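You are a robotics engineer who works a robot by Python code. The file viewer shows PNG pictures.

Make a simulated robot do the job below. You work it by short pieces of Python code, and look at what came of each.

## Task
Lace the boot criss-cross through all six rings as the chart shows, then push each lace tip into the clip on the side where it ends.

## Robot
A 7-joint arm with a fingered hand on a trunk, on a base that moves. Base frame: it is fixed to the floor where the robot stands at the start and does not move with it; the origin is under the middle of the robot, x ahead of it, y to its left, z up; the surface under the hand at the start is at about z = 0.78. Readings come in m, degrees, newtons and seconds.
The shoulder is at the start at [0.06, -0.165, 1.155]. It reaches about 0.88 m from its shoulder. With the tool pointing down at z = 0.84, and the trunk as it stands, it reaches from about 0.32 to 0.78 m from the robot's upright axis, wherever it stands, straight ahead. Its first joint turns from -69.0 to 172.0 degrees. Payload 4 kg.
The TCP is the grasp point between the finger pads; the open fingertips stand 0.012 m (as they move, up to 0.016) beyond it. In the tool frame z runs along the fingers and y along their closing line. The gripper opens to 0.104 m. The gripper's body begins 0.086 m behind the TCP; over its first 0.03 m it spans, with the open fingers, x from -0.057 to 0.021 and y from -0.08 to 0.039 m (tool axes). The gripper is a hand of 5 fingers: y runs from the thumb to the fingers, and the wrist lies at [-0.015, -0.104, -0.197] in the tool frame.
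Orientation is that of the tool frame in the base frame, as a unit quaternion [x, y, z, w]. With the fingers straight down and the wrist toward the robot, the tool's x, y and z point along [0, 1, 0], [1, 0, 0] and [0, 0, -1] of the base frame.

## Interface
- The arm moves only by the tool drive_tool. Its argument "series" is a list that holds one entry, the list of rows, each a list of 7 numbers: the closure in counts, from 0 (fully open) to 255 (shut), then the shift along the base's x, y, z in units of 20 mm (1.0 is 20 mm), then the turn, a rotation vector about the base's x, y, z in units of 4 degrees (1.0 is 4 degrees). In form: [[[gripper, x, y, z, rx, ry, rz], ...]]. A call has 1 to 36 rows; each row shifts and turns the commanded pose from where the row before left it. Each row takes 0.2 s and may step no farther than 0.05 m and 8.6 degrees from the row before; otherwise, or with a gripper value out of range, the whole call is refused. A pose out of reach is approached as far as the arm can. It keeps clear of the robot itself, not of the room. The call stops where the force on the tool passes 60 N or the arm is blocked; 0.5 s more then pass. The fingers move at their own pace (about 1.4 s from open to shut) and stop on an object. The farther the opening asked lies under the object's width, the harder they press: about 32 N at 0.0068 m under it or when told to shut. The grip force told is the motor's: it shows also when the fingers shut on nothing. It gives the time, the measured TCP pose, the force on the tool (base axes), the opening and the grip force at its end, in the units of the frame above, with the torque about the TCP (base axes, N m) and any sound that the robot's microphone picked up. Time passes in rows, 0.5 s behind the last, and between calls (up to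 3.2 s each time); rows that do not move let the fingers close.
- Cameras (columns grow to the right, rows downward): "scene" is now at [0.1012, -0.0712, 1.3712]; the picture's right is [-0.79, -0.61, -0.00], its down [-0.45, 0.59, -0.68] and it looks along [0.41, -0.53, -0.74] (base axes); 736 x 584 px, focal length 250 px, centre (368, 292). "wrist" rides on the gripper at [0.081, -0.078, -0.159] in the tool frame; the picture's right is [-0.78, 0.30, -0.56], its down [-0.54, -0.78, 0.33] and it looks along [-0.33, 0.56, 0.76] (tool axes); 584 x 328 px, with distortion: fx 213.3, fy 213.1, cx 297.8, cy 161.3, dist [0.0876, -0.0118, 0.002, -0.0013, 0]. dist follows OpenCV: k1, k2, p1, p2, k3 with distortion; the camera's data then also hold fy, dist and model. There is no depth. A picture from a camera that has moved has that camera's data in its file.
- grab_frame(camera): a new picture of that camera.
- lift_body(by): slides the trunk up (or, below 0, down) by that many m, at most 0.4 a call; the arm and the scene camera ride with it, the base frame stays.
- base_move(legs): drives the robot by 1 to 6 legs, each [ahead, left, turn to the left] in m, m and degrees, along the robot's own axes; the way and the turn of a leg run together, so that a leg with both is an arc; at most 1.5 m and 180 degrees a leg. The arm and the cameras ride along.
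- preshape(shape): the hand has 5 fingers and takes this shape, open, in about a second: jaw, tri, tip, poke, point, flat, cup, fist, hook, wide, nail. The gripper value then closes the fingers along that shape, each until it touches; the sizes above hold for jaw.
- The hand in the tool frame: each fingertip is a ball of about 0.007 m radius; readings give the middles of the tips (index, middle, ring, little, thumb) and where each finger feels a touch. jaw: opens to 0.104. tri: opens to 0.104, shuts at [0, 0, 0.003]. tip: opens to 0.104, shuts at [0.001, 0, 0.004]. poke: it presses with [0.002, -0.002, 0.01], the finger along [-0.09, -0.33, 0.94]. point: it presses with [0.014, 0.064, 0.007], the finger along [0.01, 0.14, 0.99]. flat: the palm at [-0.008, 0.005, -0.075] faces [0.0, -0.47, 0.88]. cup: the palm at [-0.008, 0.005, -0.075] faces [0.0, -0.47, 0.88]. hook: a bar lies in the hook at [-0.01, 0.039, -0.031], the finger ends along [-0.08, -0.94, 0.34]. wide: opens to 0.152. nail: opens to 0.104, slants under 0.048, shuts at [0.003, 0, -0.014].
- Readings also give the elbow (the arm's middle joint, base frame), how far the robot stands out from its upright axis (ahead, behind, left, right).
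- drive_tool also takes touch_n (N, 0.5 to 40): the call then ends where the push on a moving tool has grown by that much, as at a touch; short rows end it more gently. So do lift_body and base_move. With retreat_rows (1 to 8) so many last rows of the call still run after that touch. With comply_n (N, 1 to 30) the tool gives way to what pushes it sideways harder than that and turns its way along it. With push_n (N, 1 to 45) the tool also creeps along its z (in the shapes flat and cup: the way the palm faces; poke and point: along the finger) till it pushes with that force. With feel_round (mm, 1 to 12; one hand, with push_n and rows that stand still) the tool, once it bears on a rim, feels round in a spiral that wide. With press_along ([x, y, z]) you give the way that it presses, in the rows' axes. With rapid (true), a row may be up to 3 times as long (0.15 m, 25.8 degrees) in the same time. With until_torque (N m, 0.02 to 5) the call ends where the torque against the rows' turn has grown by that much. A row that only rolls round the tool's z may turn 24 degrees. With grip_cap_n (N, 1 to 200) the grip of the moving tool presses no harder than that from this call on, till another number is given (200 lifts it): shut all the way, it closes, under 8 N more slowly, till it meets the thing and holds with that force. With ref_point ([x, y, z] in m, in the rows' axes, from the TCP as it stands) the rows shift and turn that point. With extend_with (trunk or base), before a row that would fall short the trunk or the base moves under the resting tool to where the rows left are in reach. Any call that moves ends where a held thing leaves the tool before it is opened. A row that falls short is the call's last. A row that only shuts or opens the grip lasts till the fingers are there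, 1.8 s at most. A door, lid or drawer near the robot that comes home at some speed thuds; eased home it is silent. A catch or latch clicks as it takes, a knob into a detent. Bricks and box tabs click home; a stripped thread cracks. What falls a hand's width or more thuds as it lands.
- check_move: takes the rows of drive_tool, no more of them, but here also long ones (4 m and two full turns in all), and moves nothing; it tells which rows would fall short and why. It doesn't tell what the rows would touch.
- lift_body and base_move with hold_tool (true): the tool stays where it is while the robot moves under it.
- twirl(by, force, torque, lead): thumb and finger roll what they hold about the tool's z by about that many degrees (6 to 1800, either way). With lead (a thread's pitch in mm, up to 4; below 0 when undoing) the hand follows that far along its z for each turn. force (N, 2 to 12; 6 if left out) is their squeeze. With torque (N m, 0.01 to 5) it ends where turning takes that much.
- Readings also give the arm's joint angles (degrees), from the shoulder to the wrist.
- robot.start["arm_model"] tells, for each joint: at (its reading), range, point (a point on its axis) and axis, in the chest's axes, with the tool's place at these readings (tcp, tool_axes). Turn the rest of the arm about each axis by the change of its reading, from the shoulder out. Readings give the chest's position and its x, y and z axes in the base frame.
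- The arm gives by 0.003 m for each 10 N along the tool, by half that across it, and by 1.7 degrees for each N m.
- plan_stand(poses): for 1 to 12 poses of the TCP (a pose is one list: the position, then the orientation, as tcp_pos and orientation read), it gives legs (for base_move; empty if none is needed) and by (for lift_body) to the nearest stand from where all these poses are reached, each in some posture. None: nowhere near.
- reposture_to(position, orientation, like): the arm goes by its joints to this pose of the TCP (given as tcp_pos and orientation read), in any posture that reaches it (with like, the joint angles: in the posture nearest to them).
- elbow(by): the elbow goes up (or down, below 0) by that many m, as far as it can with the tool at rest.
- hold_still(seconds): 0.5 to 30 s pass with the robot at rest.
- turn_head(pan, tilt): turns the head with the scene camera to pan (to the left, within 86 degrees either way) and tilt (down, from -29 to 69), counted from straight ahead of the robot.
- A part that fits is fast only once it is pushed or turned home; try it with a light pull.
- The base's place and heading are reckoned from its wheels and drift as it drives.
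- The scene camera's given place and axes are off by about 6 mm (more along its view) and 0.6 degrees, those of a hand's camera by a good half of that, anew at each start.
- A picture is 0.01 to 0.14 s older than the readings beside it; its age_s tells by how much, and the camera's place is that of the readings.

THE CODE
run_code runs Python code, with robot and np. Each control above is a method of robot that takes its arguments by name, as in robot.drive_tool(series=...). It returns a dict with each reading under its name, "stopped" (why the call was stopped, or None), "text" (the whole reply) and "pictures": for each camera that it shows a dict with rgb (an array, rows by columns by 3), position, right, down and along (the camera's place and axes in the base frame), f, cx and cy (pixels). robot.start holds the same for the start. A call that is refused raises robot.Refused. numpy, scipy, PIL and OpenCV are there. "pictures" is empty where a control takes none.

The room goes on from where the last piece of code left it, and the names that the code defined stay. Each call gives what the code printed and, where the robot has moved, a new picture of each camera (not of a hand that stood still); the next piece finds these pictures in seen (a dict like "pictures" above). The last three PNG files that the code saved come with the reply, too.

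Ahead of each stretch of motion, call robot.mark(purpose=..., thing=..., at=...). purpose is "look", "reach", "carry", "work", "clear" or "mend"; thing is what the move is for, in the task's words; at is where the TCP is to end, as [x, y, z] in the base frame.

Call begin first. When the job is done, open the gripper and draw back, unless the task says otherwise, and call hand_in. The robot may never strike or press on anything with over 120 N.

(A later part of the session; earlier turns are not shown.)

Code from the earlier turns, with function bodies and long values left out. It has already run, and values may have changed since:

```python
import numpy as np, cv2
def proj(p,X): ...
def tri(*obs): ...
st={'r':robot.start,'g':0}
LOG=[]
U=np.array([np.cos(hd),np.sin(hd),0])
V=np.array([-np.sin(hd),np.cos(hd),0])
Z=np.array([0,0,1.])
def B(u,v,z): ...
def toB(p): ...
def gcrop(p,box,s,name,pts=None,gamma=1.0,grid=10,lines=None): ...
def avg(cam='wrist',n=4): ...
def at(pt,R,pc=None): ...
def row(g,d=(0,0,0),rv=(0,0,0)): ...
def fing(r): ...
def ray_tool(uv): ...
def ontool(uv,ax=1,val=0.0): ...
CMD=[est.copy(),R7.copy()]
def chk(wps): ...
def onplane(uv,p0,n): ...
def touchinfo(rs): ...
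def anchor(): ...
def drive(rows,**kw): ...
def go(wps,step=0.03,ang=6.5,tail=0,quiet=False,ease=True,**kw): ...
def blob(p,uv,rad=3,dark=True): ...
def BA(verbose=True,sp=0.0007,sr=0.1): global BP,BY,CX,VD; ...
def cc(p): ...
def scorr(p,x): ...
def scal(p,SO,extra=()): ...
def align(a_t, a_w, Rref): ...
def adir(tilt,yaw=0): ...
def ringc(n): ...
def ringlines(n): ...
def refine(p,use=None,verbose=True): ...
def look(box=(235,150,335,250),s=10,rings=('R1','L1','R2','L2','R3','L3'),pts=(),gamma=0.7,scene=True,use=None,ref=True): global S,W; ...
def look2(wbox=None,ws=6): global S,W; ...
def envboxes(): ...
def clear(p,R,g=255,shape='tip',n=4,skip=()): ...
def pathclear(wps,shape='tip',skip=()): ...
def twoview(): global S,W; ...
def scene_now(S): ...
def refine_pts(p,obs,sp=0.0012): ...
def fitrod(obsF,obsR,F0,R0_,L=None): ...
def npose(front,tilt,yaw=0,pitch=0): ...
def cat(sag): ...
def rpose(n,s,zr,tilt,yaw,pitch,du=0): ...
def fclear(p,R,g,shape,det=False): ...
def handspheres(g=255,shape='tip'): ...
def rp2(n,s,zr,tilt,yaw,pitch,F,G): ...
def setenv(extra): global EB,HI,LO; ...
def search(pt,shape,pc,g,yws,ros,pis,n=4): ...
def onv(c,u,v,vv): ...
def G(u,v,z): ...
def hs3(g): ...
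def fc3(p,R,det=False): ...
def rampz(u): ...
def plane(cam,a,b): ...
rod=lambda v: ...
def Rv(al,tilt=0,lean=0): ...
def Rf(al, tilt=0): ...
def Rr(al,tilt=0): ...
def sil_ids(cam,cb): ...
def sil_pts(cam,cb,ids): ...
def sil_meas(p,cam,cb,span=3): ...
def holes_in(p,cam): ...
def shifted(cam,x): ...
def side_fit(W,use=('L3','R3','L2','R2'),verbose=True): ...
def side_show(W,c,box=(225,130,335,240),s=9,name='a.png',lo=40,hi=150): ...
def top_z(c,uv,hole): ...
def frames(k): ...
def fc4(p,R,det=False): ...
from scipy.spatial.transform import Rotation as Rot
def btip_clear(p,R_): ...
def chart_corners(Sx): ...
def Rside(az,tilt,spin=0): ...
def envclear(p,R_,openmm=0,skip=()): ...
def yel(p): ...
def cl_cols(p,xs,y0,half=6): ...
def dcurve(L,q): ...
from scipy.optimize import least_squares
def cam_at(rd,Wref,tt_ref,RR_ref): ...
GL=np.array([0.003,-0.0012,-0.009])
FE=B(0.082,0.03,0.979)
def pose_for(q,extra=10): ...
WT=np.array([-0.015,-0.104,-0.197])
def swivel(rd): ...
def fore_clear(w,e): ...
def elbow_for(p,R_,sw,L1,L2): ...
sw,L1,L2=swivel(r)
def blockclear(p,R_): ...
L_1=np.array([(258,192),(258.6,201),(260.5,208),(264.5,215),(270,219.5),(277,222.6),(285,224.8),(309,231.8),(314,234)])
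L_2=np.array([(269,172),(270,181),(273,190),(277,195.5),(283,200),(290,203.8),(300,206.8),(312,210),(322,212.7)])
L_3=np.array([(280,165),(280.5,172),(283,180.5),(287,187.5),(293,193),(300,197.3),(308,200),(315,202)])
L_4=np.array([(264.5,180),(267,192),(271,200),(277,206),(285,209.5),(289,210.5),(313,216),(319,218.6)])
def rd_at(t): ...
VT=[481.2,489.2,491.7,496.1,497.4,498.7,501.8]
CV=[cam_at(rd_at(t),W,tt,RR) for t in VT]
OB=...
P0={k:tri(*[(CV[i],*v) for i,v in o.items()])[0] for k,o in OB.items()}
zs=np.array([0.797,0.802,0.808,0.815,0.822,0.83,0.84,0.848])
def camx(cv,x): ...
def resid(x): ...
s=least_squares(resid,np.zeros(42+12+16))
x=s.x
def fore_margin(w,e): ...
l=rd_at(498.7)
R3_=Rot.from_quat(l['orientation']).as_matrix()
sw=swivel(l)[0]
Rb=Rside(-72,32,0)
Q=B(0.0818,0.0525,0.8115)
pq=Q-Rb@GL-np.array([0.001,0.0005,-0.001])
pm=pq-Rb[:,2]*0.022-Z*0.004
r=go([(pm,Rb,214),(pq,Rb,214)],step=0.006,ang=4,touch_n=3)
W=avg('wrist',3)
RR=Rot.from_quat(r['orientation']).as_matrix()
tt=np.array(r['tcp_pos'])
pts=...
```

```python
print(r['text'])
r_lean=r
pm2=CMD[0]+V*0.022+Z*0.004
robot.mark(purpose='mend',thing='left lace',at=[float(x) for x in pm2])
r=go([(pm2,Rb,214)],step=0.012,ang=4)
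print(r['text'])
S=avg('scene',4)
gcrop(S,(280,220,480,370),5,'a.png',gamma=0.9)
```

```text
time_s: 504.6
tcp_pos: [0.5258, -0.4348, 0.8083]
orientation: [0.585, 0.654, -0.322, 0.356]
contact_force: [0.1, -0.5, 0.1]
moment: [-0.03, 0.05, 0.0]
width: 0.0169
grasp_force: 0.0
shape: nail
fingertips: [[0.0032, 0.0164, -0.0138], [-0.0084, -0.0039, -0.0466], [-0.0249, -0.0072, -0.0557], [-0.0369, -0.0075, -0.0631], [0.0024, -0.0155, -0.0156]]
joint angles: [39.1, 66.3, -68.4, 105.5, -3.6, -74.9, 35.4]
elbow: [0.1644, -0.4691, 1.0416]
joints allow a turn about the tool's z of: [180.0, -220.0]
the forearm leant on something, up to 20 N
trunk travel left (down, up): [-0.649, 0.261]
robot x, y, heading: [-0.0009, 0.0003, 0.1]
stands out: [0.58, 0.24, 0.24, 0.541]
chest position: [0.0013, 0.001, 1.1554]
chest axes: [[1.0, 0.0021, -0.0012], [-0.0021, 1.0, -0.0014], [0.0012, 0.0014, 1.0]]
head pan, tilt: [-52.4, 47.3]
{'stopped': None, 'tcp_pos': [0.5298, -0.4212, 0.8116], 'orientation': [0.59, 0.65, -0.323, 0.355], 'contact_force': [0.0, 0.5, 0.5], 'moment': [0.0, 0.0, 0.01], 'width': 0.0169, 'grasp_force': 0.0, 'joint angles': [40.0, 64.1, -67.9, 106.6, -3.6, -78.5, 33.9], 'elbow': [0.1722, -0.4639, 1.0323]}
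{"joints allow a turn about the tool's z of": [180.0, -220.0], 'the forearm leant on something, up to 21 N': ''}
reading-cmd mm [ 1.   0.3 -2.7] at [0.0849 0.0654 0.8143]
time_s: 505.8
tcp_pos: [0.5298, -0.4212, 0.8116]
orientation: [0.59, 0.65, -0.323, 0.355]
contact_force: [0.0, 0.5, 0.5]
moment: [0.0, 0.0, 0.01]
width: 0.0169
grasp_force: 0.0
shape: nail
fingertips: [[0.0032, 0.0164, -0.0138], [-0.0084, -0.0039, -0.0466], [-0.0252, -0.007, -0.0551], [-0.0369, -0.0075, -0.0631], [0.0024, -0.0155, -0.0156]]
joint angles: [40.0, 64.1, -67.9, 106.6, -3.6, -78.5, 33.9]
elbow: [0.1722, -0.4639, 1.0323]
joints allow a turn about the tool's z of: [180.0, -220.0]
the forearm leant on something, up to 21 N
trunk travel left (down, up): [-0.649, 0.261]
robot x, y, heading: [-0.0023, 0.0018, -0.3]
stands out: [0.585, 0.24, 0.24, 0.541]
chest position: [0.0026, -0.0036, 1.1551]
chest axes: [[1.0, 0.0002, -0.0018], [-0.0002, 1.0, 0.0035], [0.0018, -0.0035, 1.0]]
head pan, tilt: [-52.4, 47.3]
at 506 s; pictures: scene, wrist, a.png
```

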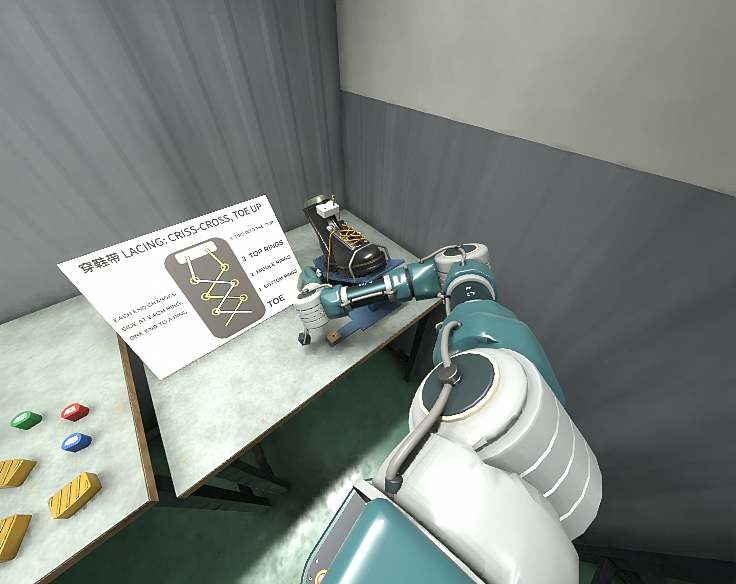

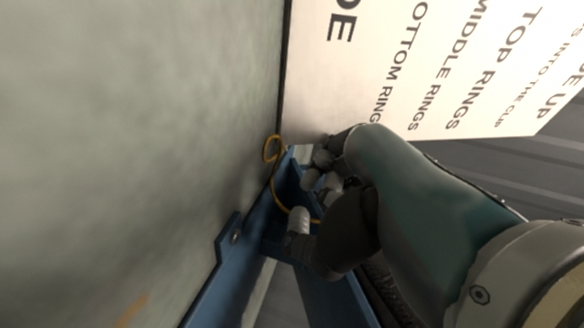

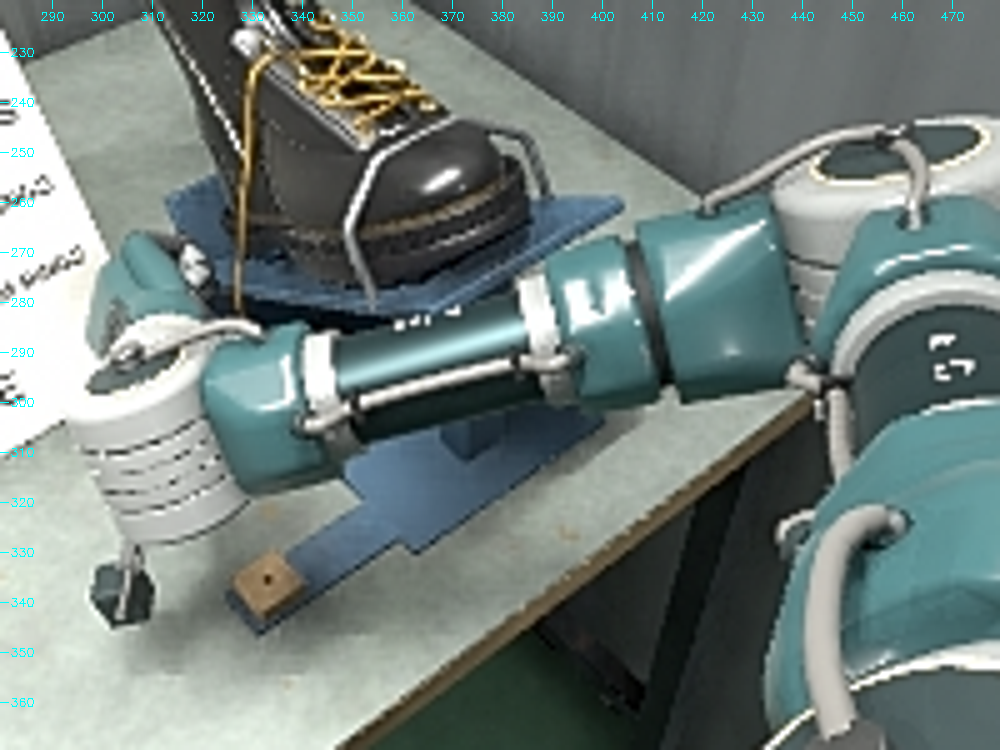

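```python
RR=Rot.from_quat(r['orientation']).as_matrix(); tt=np.array(r['tcp_pos'])
print('now',fore_margin(tt+RR@WT,np.array(r['elbow'])),swivel(r))
Qx=B(0.0818,0.0525,0.8115)
for az,t,sp in ((-72,32,0),(-72,32,10),(-64,33,10),(-90,40,0),(-105,45,-20),(-115,50,-24),(-120,55,-30)):
    R_=Rside(az,t,sp); p_=Qx-R_@GL
    print(az,t,sp,[(s_,fore_margin(*elbow_for(p_,R_,s_,L1,L2))[0]) for s_ in (-130,-120,-110,-100,-90,-80,-70,-60,-50,-40)],envclear(p_+V*0.005,R_,12)[:2])
R_=Rb; p_=Qx-R_@GL
for s_ in (-120,-110,-90,-70,-50): print(s_,np.round(elbow_for(p_,R_,s_,L1,L2)[1],3))
am=robot.start['arm_model']; print(am)
```

```text
now (23, 0.38) (np.float64(-89.03389526873272), np.float64(0.33885446728647384), np.float64(0.32168447996712907))
-72 32 0 [(-130, 34), (-120, 24), (-110, 16), (-100, 13), (-90, 16), (-80, 24), (-70, 34), (-60, 41), (-50, 49), (-40, 58)] [(-0.8, 'rDIP', 'plate'), (12.7, 'lDIP', 'sole')]
-72 32 10 [(-130, 33), (-120, 23), (-110, 16), (-100, 16), (-90, 23), (-80, 34), (-70, 47), (-60, 55), (-50, 63), (-40, 72)] [(-3.4, 'rDIP', 'plate'), (4.9, 'cam', 'table')]
-64 33 10 [(-130, 18), (-120, 13), (-110, 12), (-100, 16), (-90, 21), (-80, 28), (-70, 35), (-60, 44), (-50, 52), (-40, 58)] [(-5.2, 'rDIP', 'plate'), (8.3, 'cam', 'table')]
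-90 40 0 [(-130, 62), (-120, 49), (-110, 36), (-100, 23), (-90, 13), (-80, 11), (-70, 18), (-60, 31), (-50, 47), (-40, 62)] [(-3.5, 'idxDIP', 'plate'), (4.3, 'lPIP', 'sole')]
-105 45 -20 [(-130, 62), (-120, 55), (-110, 46), (-100, 30), (-90, 20), (-80, 9), (-70, -3), (-60, -2), (-50, 9), (-40, 25)] [(-4.9, 'midDIP', 'plate'), (-2.3, 'lDIP', 'sole')]
-115 50 -24 [(-130, 64), (-120, 57), (-110, 50), (-100, 32), (-90, 18), (-80, 11), (-70, -3), (-60, -12), (-50, -6), (-40, 9)] [(-9.6, 'lDIP', 'sole'), (-8.7, 'lPIP', 'upper')]
-120 55 -30 [(-130, 59), (-120, 52), (-110, 45), (-100, 38), (-90, 24), (-80, 13), (-70, 4), (-60, -8), (-50, -12), (-40, -2)] [(-14.4, 'lPIP', 'upper'), (-13.2, 'lDIP', 'sole')]
-120 [ 0.232 -0.458  1.139]
-110 [ 0.206 -0.468  1.106]
-90 [ 0.159 -0.466  1.034]
-70 [ 0.122 -0.437  0.963]
-50 [ 0.1   -0.383  0.9  ]
{'at': [47.86, 127.45, -28.94, 121.93, 116.9, -60.28, 11.25], 'range': [[-66.0, 170.0], [-23.0, 147.0], [-147.0, 147.0], [2.0, 144.0], [-164.0, 164.0], [-115.0, 115.0], [-172.0, 172.0]], 'point': [[0.0598, -0.0907, 0.0003], [0.0598, -0.1607, 0.0005], [0.0138, -0.2415, 0.0424], [-0.0761, -0.4359, 0.1481], [0.0257, -0.435, 0.1711], [0.2386, -0.3979, 0.1962], [0.2717, -0.3982, 0.1523]], 'axis': [[0.0, -1.0, 0.0037], [-0.6709, -0.0028, -0.7416], [-0.451, -0.7923, 0.4109], [-0.1906, 0.5353, 0.8229], [0.9785, 0.1705, 0.1157], [0.1561, -0.98, 0.1237], [0.6019, -0.0049, -0.7986]], 'slides': [False, False, False, False, False, False, False], 'tcp': [0.343, -0.3841, -0.0011], 'tool_axes': [[-0.0003, 1.0, -0.0063], [1.0, 0.0003, 0.0001], [0.0001, -0.0063, -1.0]]}
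at 506 s; pictures: none, as the robot has not moved
```

```python
robot.mark(purpose='mend',thing='left lace',at=[float(x) for x in CMD[0]])
r=robot.elbow(by=-0.11)
st['r']=r; LOG.append(r)
print(r['text'])
RR=Rot.from_quat(r['orientation']).as_matrix(); tt=np.array(r['tcp_pos'])
print('now',fore_margin(tt+RR@WT,np.array(r['elbow'])),swivel(r), tt-CMD[0])
S=avg('scene',3); W=avg('wrist',3)
gcrop(S,(280,220,480,400),5,'a.png',gamma=0.9)
pts=[B(0.0866,0.0565,0.797),B(0.0847,0.054,0.802),B(0.0817,0.0548,0.808),B(0.0808,0.0537,0.815),B(0.0773,0.0575,0.822),B(0.0777,0.0572,0.83),B(0.0265,0.0831,0.7871),B(0.1573,0.056,0.7903),B(0.0383,0.0923,0.7834)]
gcrop(W,(220,130,350,250),8,'b.png',gamma=0.5,pts=[proj(W,p) for p in pts])
```

```text
time_s: 507.6
tcp_pos: [0.5295, -0.4212, 0.8113]
orientation: [0.589, 0.65, -0.324, 0.355]
contact_force: [-0.2, 0.1, 0.2]
moment: [-0.01, -0.03, 0.0]
width: 0.0169
grasp_force: 0.1
shape: nail
fingertips: [[0.0032, 0.0164, -0.0138], [-0.0084, -0.0039, -0.0466], [-0.0252, -0.007, -0.0551], [-0.0369, -0.0075, -0.0631], [0.0024, -0.0155, -0.0156]]
joint angles: [9.7, 46.5, -22.5, 106.5, -15.2, -74.3, 7.7]
elbow: [0.1175, -0.4048, 0.9224]
trunk travel left (down, up): [-0.649, 0.261]
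robot x, y, heading: [-0.0025, 0.0019, -0.3]
stands out: [0.586, 0.24, 0.24, 0.49]
chest position: [0.0022, -0.0032, 1.1546]
chest axes: [[1.0, -0.0001, -0.0016], [0.0001, 1.0, 0.0032], [0.0016, -0.0032, 1.0]]
head pan, tilt: [-52.4, 47.3]
now (57, 0.2) (np.float64(-57.49553554375142), np.float64(0.3365867495906516), np.float64(0.32150631803037844)) [ 0.0007  0.0003 -0.003 ]
at 508 s; pictures: scene, wrist, a.png, b.png
```

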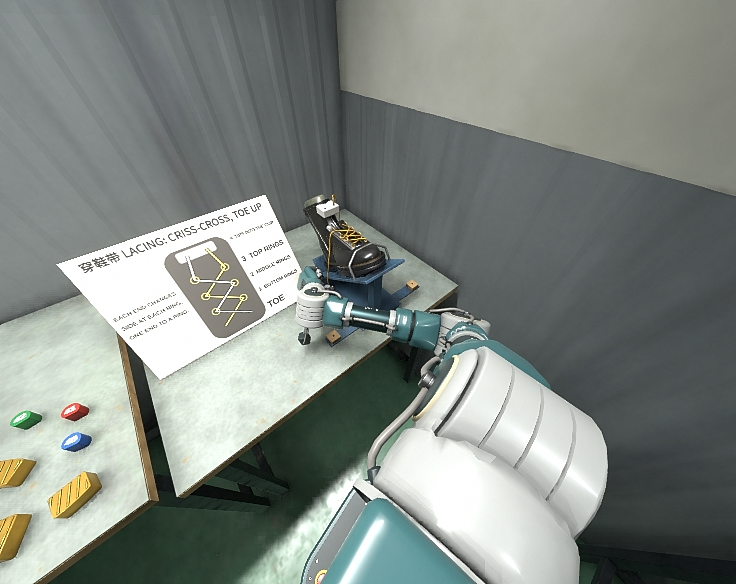

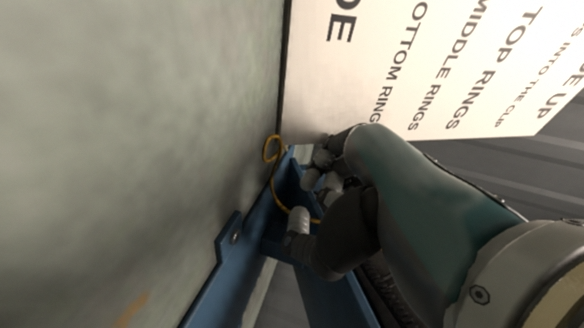

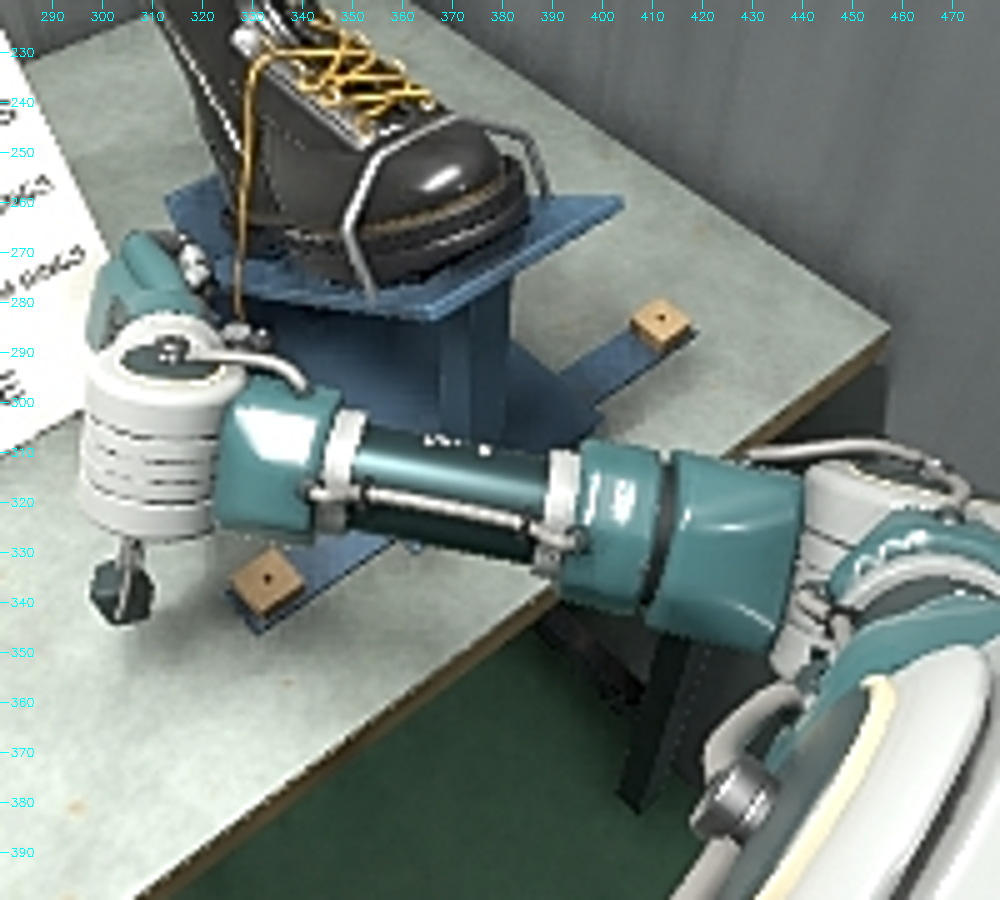

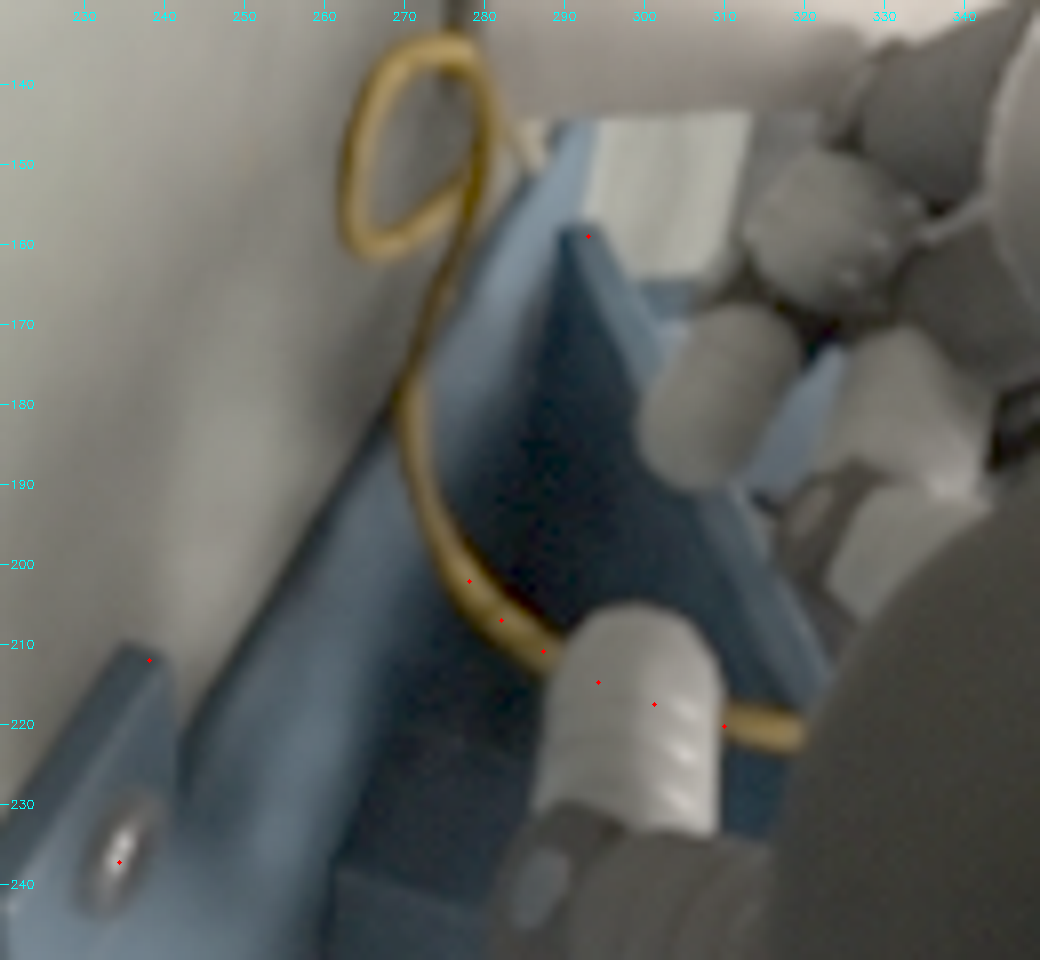

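```python
Q=B(0.0812,0.052,0.8118)
pq=Q-Rb@GL-np.array([0.0007,0.0,-0.002])
pm=CMD[0]+(pq-CMD[0])*0.45
robot.mark(purpose='mend',thing='left lace',at=[float(x) for x in pq])
r=go([(pm,Rb,214)],step=0.006,ang=4,touch_n=3,quiet=True)
RR=Rot.from_quat(r['orientation']).as_matrix(); tt=np.array(r['tcp_pos'])
fm=fore_margin(tt+RR@WT,np.array(r['elbow'])); print(fm,swivel(r)[0],r['stopped'])
if fm[0]>=44 and not r['stopped']:
    r=go([(pq,Rb,214)],step=0.005,ang=4,touch_n=3)
    RR=Rot.from_quat(r['orientation']).as_matrix(); tt=np.array(r['tcp_pos'])
    print(fore_margin(tt+RR@WT,np.array(r['elbow'])),swivel(r)[0],toB(tt+RR@GL))
W=avg('wrist',3)
print([np.round(RR.T@(p-tt)*1000,1) for p in pts[:6]])
gcrop(W,(240,150,350,250),8,'a.png',gamma=0.5,pts=[proj(W,p) for p in pts])
```

```text
(48, 0.2) -58.99809189695469 None
{'stopped': "stopped in row 4: the force on the tool changed by as much as was asked; the commanded pose now lies on the row's line, as far along as the tool got", 'tcp_pos': [0.5247, -0.4381, 0.8104], 'orientation': [0.588, 0.651, -0.324, 0.354], 'contact_force': [1.1, -0.4, 0.2], 'moment': [0.0, 0.03, -0.04], 'width': 0.0169, 'grasp_force': 0.1, 'joint angles': [8.0, 48.4, -21.2, 106.1, -14.2, -72.3, 8.5], 'elbow': [0.1139, -0.4144, 0.9296]}
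{"joints allow a turn about the tool's z of": [180.0, -220.0], 'stopped in row 4': "the force on the tool changed by as much as was asked; the commanded pose now lies on the row's line, as far along as the tool got"}
reading-cmd mm [-0.6 -0.6  0.3] at [0.085  0.0491 0.8101]
(42, 0.2) -60.20916211415814 [0.0805 0.0567 0.8127]
[array([15.1,  4.6,  1.2]), array([9.9, 2. , 0. ]), array([ 5.8, -0.6, -4.6]), array([-0.5, -1.9, -7.8]), array([ -3.8,  -4. , -15.5]), array([-10.8,  -3.8, -19.5])]
at 510 s; pictures: scene, wrist, a.png
```

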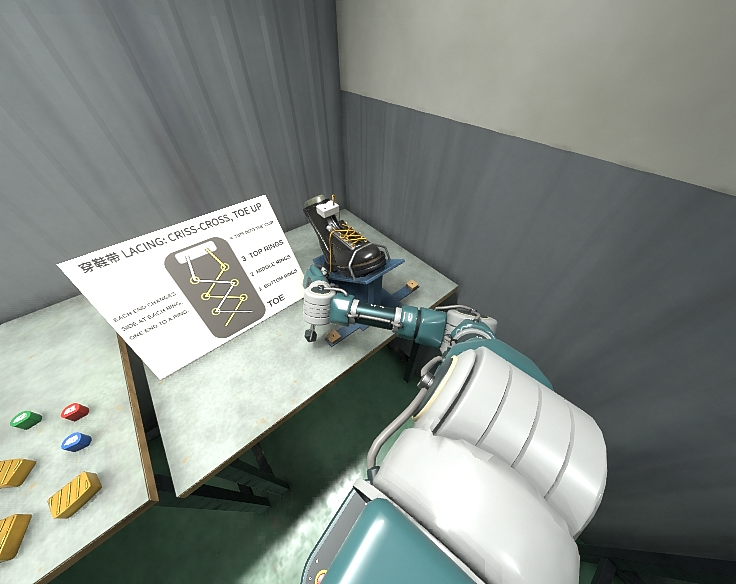

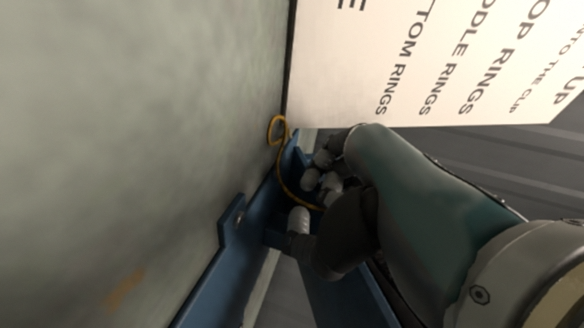

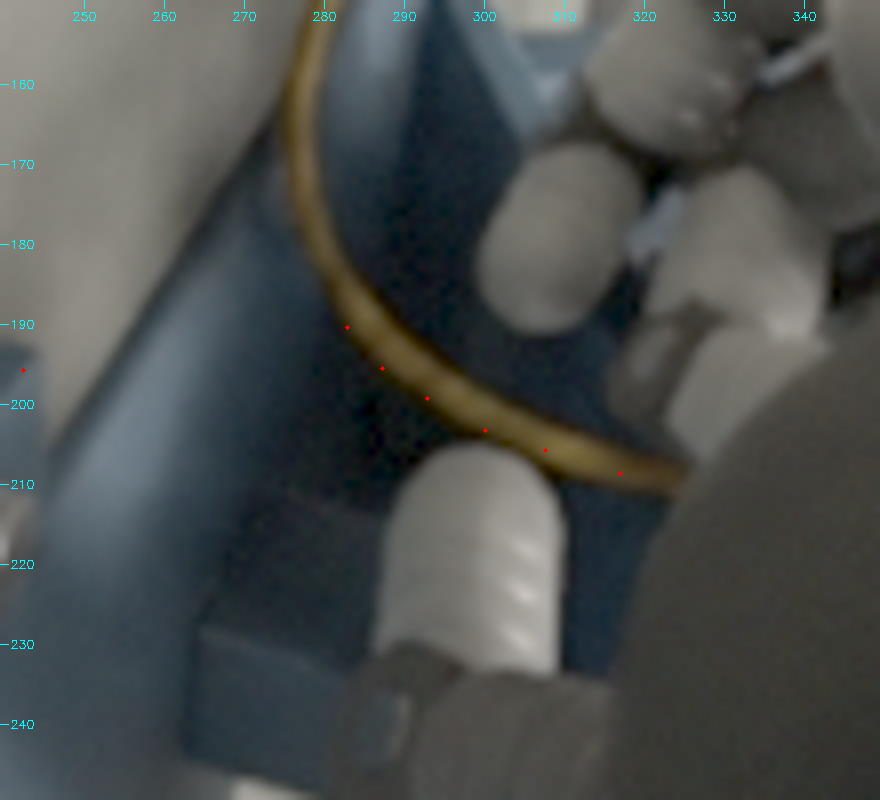

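```python
Rc=Rside(-72,26,0)
piv=np.array([-0.02,0.0,-0.03])
pc=CMD[0]+CMD[1]@piv-Rc@piv+Z*0.003-V*0.0015
print(toB(pc+Rc@GL),[np.round(Rc.T@(p-pc)*1000,1) for p in pts[:6]])
print(envclear(pc+V*0.005,Rc,12),fore_margin(*elbow_for(pc,Rc,-60,L1,L2)),blockclear(pc,Rc),toB(pc+Rc@np.array([0.087,-0.088,-0.172])))
```

```text
[0.0822 0.0527 0.8162] [array([21.3,  4.2, -2.6]), array([16. ,  1.6, -3.2]), array([11.3, -1. , -7.3]), array([ 4.7, -2.2, -9.7]), array([  0.5,  -4.3, -17. ]), array([ -6.9,  -4.1, -20.1])]
[(1.6, 'nail', 'plate'), (2.2, 'cam', 'table'), (16.7, 'idxPIP', 'chart'), (17.1, 'rDIP', 'sole')] (55, 0.2) 24 [-0.057   0.2002  0.8122]
at 510 s; pictures: none, as the robot has not moved
```

```python
robot.mark(purpose='mend',thing='left lace',at=[float(x) for x in pc])
r=go([(pc,Rc,214)],step=0.003,ang=2,touch_n=3.5)
RR=Rot.from_quat(r['orientation']).as_matrix(); tt=np.array(r['tcp_pos'])
print([np.round(RR.T@(p-tt)*1000,1) for p in pts[:6]])
W=avg('wrist',2); gcrop(W,(250,160,340,240),7,'b.png',gamma=0.5,pts=[proj(W,p) for p in pts])
if not r['stopped']:
    r=drive([[255,0,0,0,0,0,0]]*2,grip_cap_n=3)
    print(r['tcp_pos'],r['contact_force'],r.get('touch'),r['grasp_force'],r['fingertips'])
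    W=avg('wrist',3); gcrop(W,(250,160,340,240),7,'a.png',gamma=0.5)
```

```text
{'stopped': "stopped in row 5: the force on the tool changed by as much as was asked; the commanded pose now lies on the row's line, as far along as the tool got", 'tcp_pos': [0.5247, -0.4401, 0.8124], 'orientation': [0.571, 0.633, -0.352, 0.387], 'contact_force': [0.7, 2.7, -1.1], 'moment': [0.0, 0.04, 0.06], 'width': 0.0165, 'grasp_force': 0.2, 'joint angles': [8.2, 47.7, -23.3, 105.2, -20.6, -72.9, 8.4], 'elbow': [0.1138, -0.4106, 0.926]}
{'touch': [[-0.0028, 0.0192, -0.011], None, None, None, None], "joints allow a turn about the tool's z of": [180.0, -220.0], 'stopped in row 5': "the force on the tool changed by as much as was asked; the commanded pose now lies on the row's line, as far along as the tool got"}
reading-cmd mm [-0.5 -1.5  0.1] at [0.0851 0.048  0.8123]
[array([17.8,  4.8, -1.1]), array([12.6,  2.2, -1.8]), array([ 8. , -0.4, -6. ]), array([ 1.4, -1.6, -8.5]), array([ -2.7,  -3.8, -15.9]), array([-10. ,  -3.5, -19.2])]
at 512 s; pictures: scene, wrist, b.png
```

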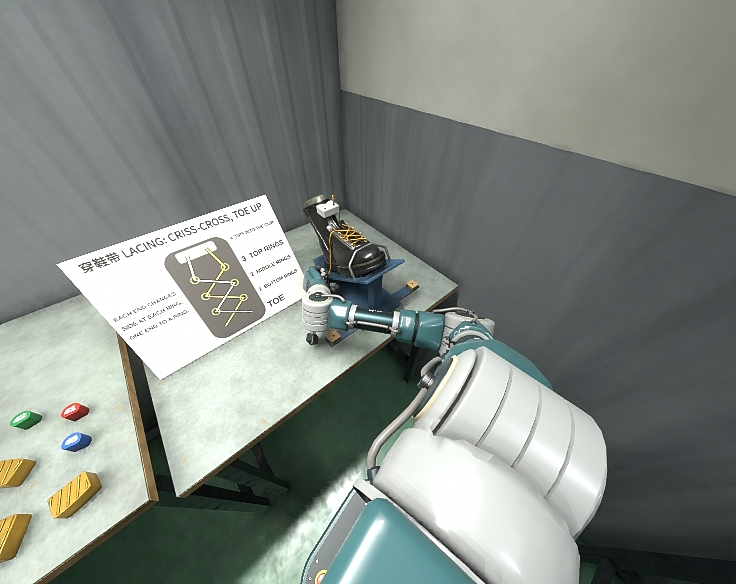

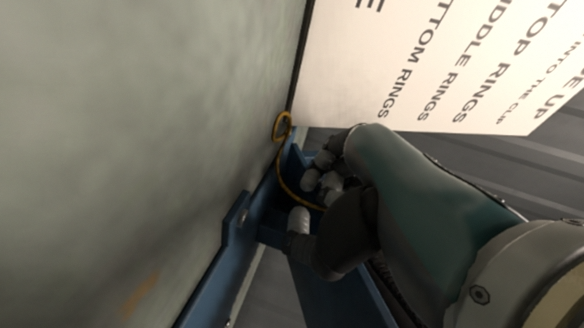

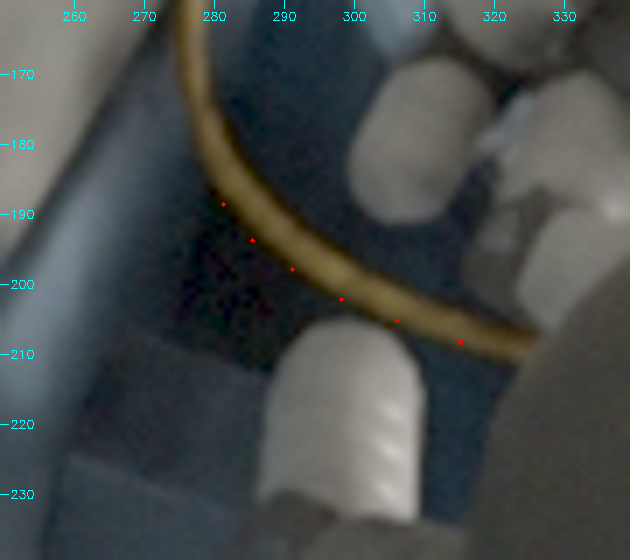

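```python
d=(CMD[1][:,2]*0.003-U*0.001)/0.02
robot.mark(purpose='mend',thing='left lace',at=[float(x) for x in CMD[0]+d*0.02])
r=drive([[230,0,0,0,0,0,0],[230,*(d*0.5),0,0,0],[230,*(d*0.5),0,0,0]],touch_n=4)
print(r['stopped'],r['tcp_pos'],r['contact_force'],r.get('touch'))
W=avg('wrist',2); gcrop(W,(250,160,340,240),7,'b.png',gamma=0.5)
r=drive([[255,0,0,0,0,0,0]]*2,grip_cap_n=3)
print(r['tcp_pos'],r['contact_force'],r.get('touch'),r['grasp_force'],r['fingertips'])
W=avg('wrist',3); gcrop(W,(250,160,340,240),7,'a.png',gamma=0.5)
RR=Rot.from_quat(r['orientation']).as_matrix(); tt=np.array(r['tcp_pos'])
print([np.round(RR.T@(p-tt)*1000,1) for p in pts[:6]])
```

```text
None [0.5249, -0.441, 0.8124] [-0.6, 4.6, -0.3] [[-0.0031, 0.0207, -0.0125], [-0.0119, 0.0046, -0.0257], [-0.025, -0.0072, -0.0332], None, None]
[0.5251, -0.4407, 0.8124] [0.8, 5.4, 0.0] [[-0.003, 0.021, -0.0136], None, [-0.0243, -0.0055, -0.0316], None, None] 3.2 [[0.0035, 0.005, -0.012], [-0.0077, -0.0037, -0.0468], [-0.0261, -0.0073, -0.0546], [-0.0365, -0.0091, -0.0622], [0.0026, -0.0052, -0.0129]]
[array([18.2,  4.3, -1.7]), array([12.9,  1.8, -2.4]), array([ 8.3, -0.8, -6.6]), array([ 1.7, -2. , -9.1]), array([ -2.5,  -4.1, -16.5]), array([ -9.8,  -3.8, -19.7])]
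at 515 s; pictures: scene, wrist, b.png, a.png
```

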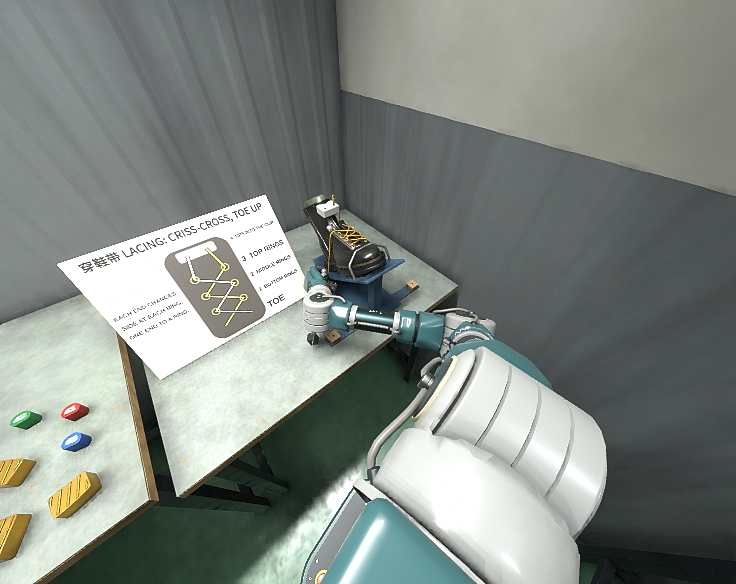

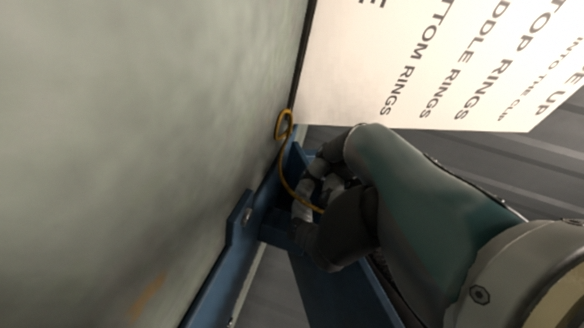

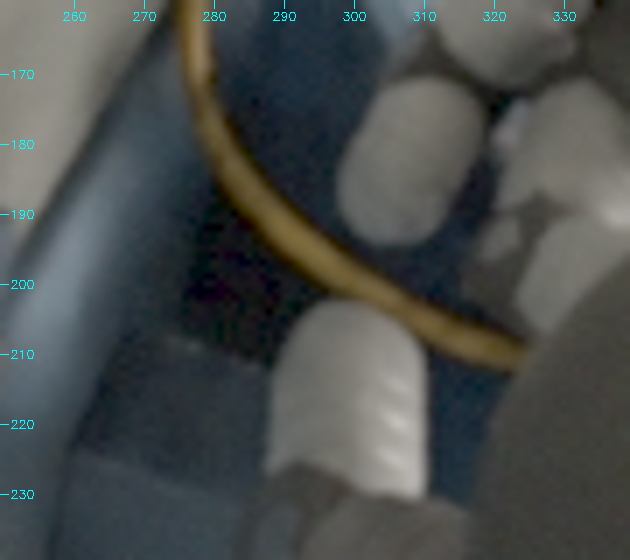

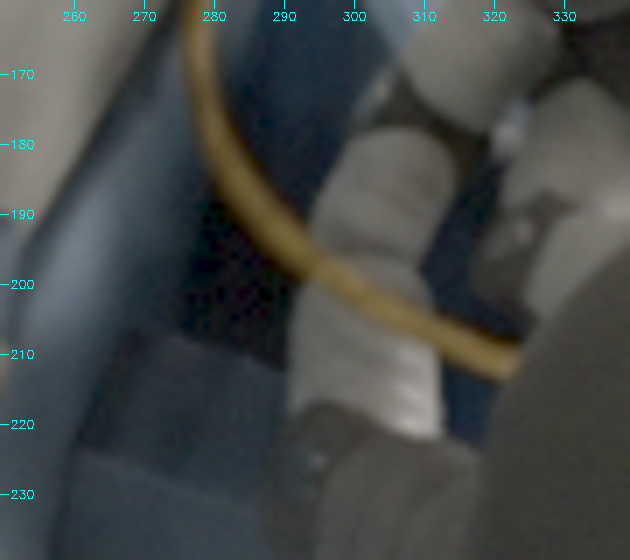

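```python
GR=np.array([0.003,-0.001,-0.021])
print(toB(CMD[0]+CMD[1]@GR))
wps=[]
for q,az,t in (((0.070,0.090,0.822),-72,29),((0.050,0.130,0.845),-72,34),((0.028,0.178,0.862),-70,41)):
    R_=Rside(az,t,0); p_=B(*q)-R_@GR; wps.append((p_,R_,255))
    print(envclear(p_,R_)[:2],[fore_margin(*elbow_for(p_,R_,s_,L1,L2))[0] for s_ in (-60,-70,-80,-90)],blockclear(p_,R_))
print(chk(wps))
robot.mark(purpose='mend',thing='left lace',at=[float(x) for x in wps[-1][0]])
r=go(wps[:1],step=0.01,ang=4,quiet=True)
r=go(wps[1:],step=0.005,ang=4,touch_n=3.5)
RR=Rot.from_quat(r['orientation']).as_matrix(); tt=np.array(r['tcp_pos'])
print(fore_margin(tt+RR@WT,np.array(r['elbow'])),swivel(r)[0],np.linalg.norm(tt+RR@GR-FE))
W=avg('wrist',3); S=avg('scene',3)
gcrop(W,(160,80,365,270),5,'a.png',gamma=0.7)
gcrop(S,(240,180,420,360),5,'b.png',gamma=0.9)
```

```text
[0.0776 0.0642 0.8177]
[(11.7, 'cam', 'table'), (21.3, 'idxPIP', 'chart')] [68, 54, 41, 32] 52
[(49.8, 'cam', 'table'), (50.1, 'idxPIP', 'chart')] [75, 59, 49, 46] 105
[(69.3, 'nail', 'table'), (78.6, 'idxPIP', 'chart')] [77, 64, 59, 63] 161
every row is in reach

{'stopped': None, 'tcp_pos': [0.5016, -0.3207, 0.8521], 'orientation': [0.606, 0.678, -0.276, 0.312], 'contact_force': [0.5, 0.7, -0.1], 'moment': [0.01, -0.01, 0.01], 'width': 0.0, 'grasp_force': 2.2, 'joint angles': [11.9, 38.6, -23.2, 121.2, -13.3, -90.4, 3.4], 'elbow': [0.1325, -0.3709, 0.8939]}
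{"joints allow a turn about the tool's z of": [200.0, -240.0]}
reading-cmd mm [ 0.4 -4.   1.6] at [0.035  0.1616 0.8505]
(103, 0.58) -45.463946183800935 0.1921809787477252
at 524 s; pictures: scene, wrist, a.png, b.png
```

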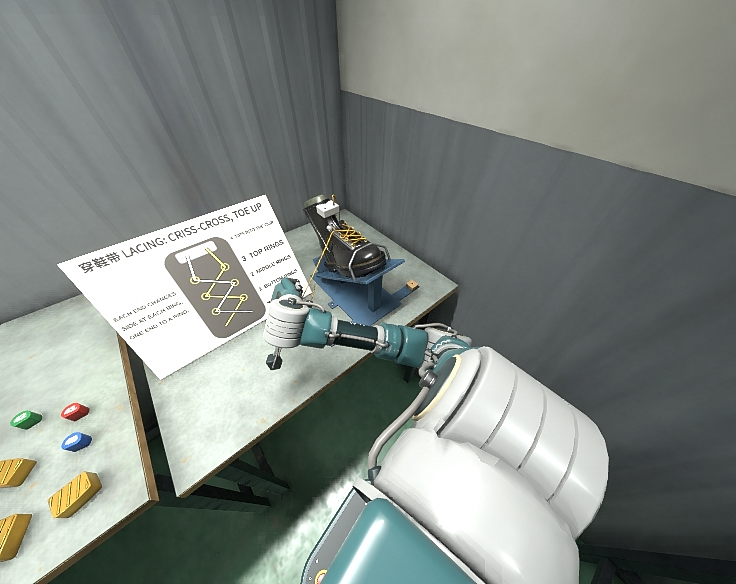

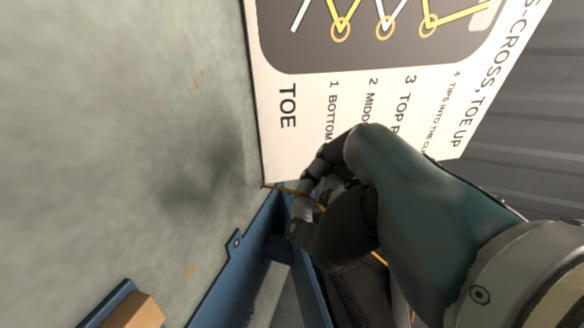

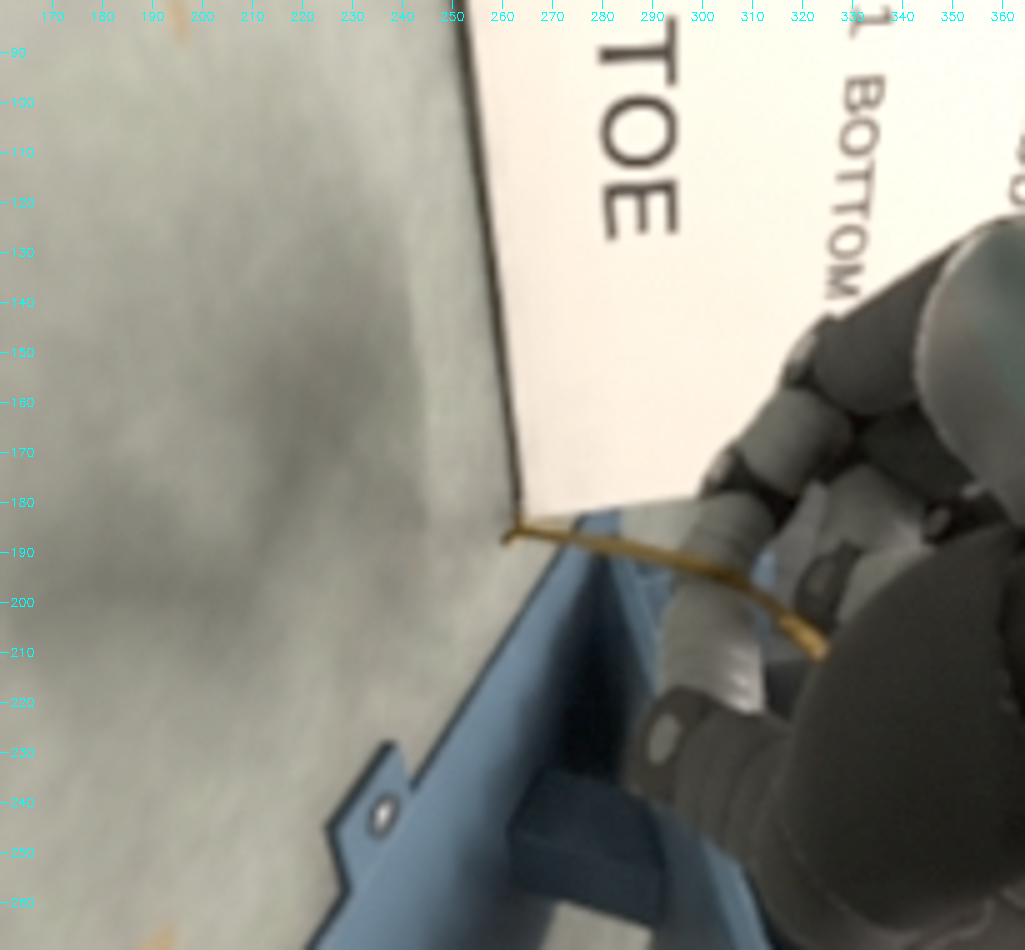

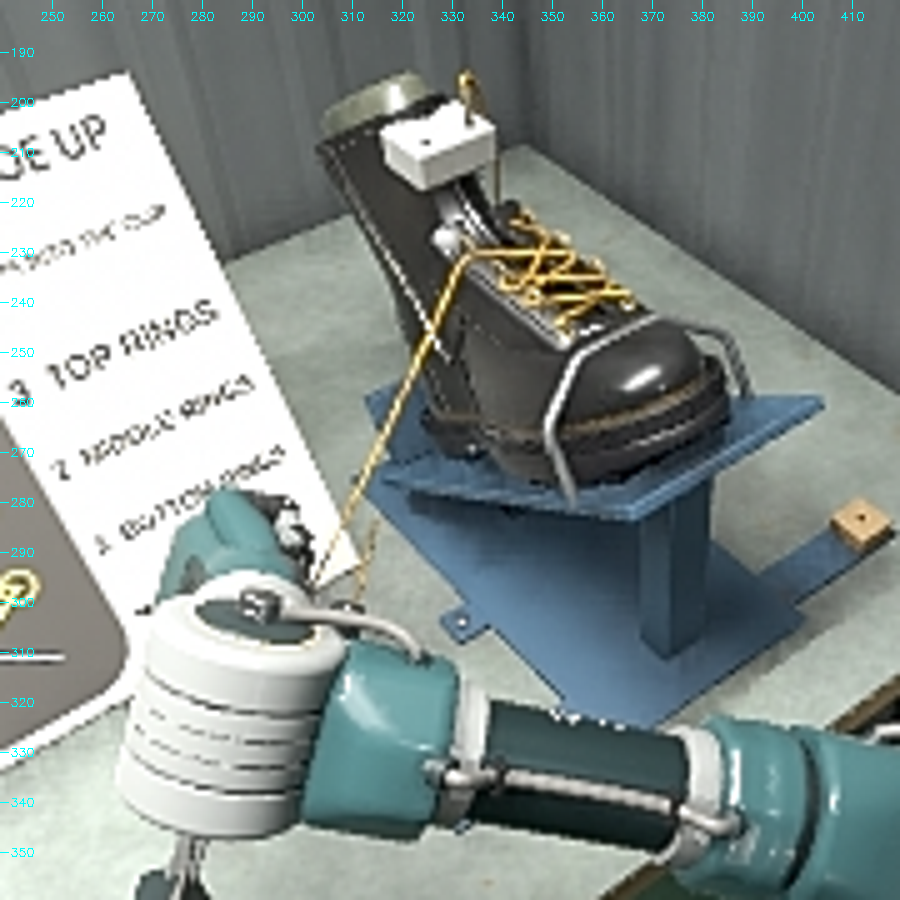

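```python
wps=[]
for q,az,t in (((0.008,0.215,0.877),-70,48),((-0.002,0.258,0.888),-70,56)):
    R_=Rside(az,t,0); p_=B(*q)-R_@GR; wps.append((p_,R_,255))
    print(envclear(p_,R_)[:2],[fore_margin(*elbow_for(p_,R_,s_,L1,L2))[0] for s_ in (-45,-60,-80)],np.linalg.norm(B(*q)-FE))
print(chk(wps))
robot.mark(purpose='mend',thing='left lace',at=[float(x) for x in wps[-1][0]])
r=go(wps,step=0.009,ang=4)
RR=Rot.from_quat(r['orientation']).as_matrix(); tt=np.array(r['tcp_pos'])
print(fore_margin(tt+RR@WT,np.array(r['elbow'])),swivel(r)[0],np.linalg.norm(tt+RR@GR-FE))
W=avg('wrist',3); S=avg('scene',3)
gcrop(W,(160,80,365,270),5,'a.png',gamma=0.7)
gcrop(S,(220,180,420,380),5,'b.png',gamma=0.9)
```

```text
[(83.5, 'nail', 'table'), (103.5, 'idxPIP', 'chart')] [105, 79, 70] 0.223841461753626
[(93.8, 'nail', 'table'), (117.6, 'idxPIP', 'chart')] [101, 72, 74] 0.2594629067901614
every row is in reach

{'stopped': None, 'tcp_pos': [0.4904, -0.2293, 0.873], 'orientation': [0.635, 0.714, -0.193, 0.222], 'contact_force': [0.0, 0.2, -0.1], 'moment': [-0.01, 0.04, -0.02], 'width': 0.0, 'grasp_force': 3.0, 'joint angles': [17.9, 28.5, -23.6, 126.8, -6.5, -102.3, 4.9], 'elbow': [0.1742, -0.3219, 0.8712]}
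{"joints allow a turn about the tool's z of": [110.0, -240.0]}
reading-cmd mm [ 1.4 -0.7  0.7] at [0.0038 0.245  0.8723]
(125, 0.62) -34.71844579841758 0.25843841063608997
at 527 s; pictures: scene, wrist, a.png, b.png
```

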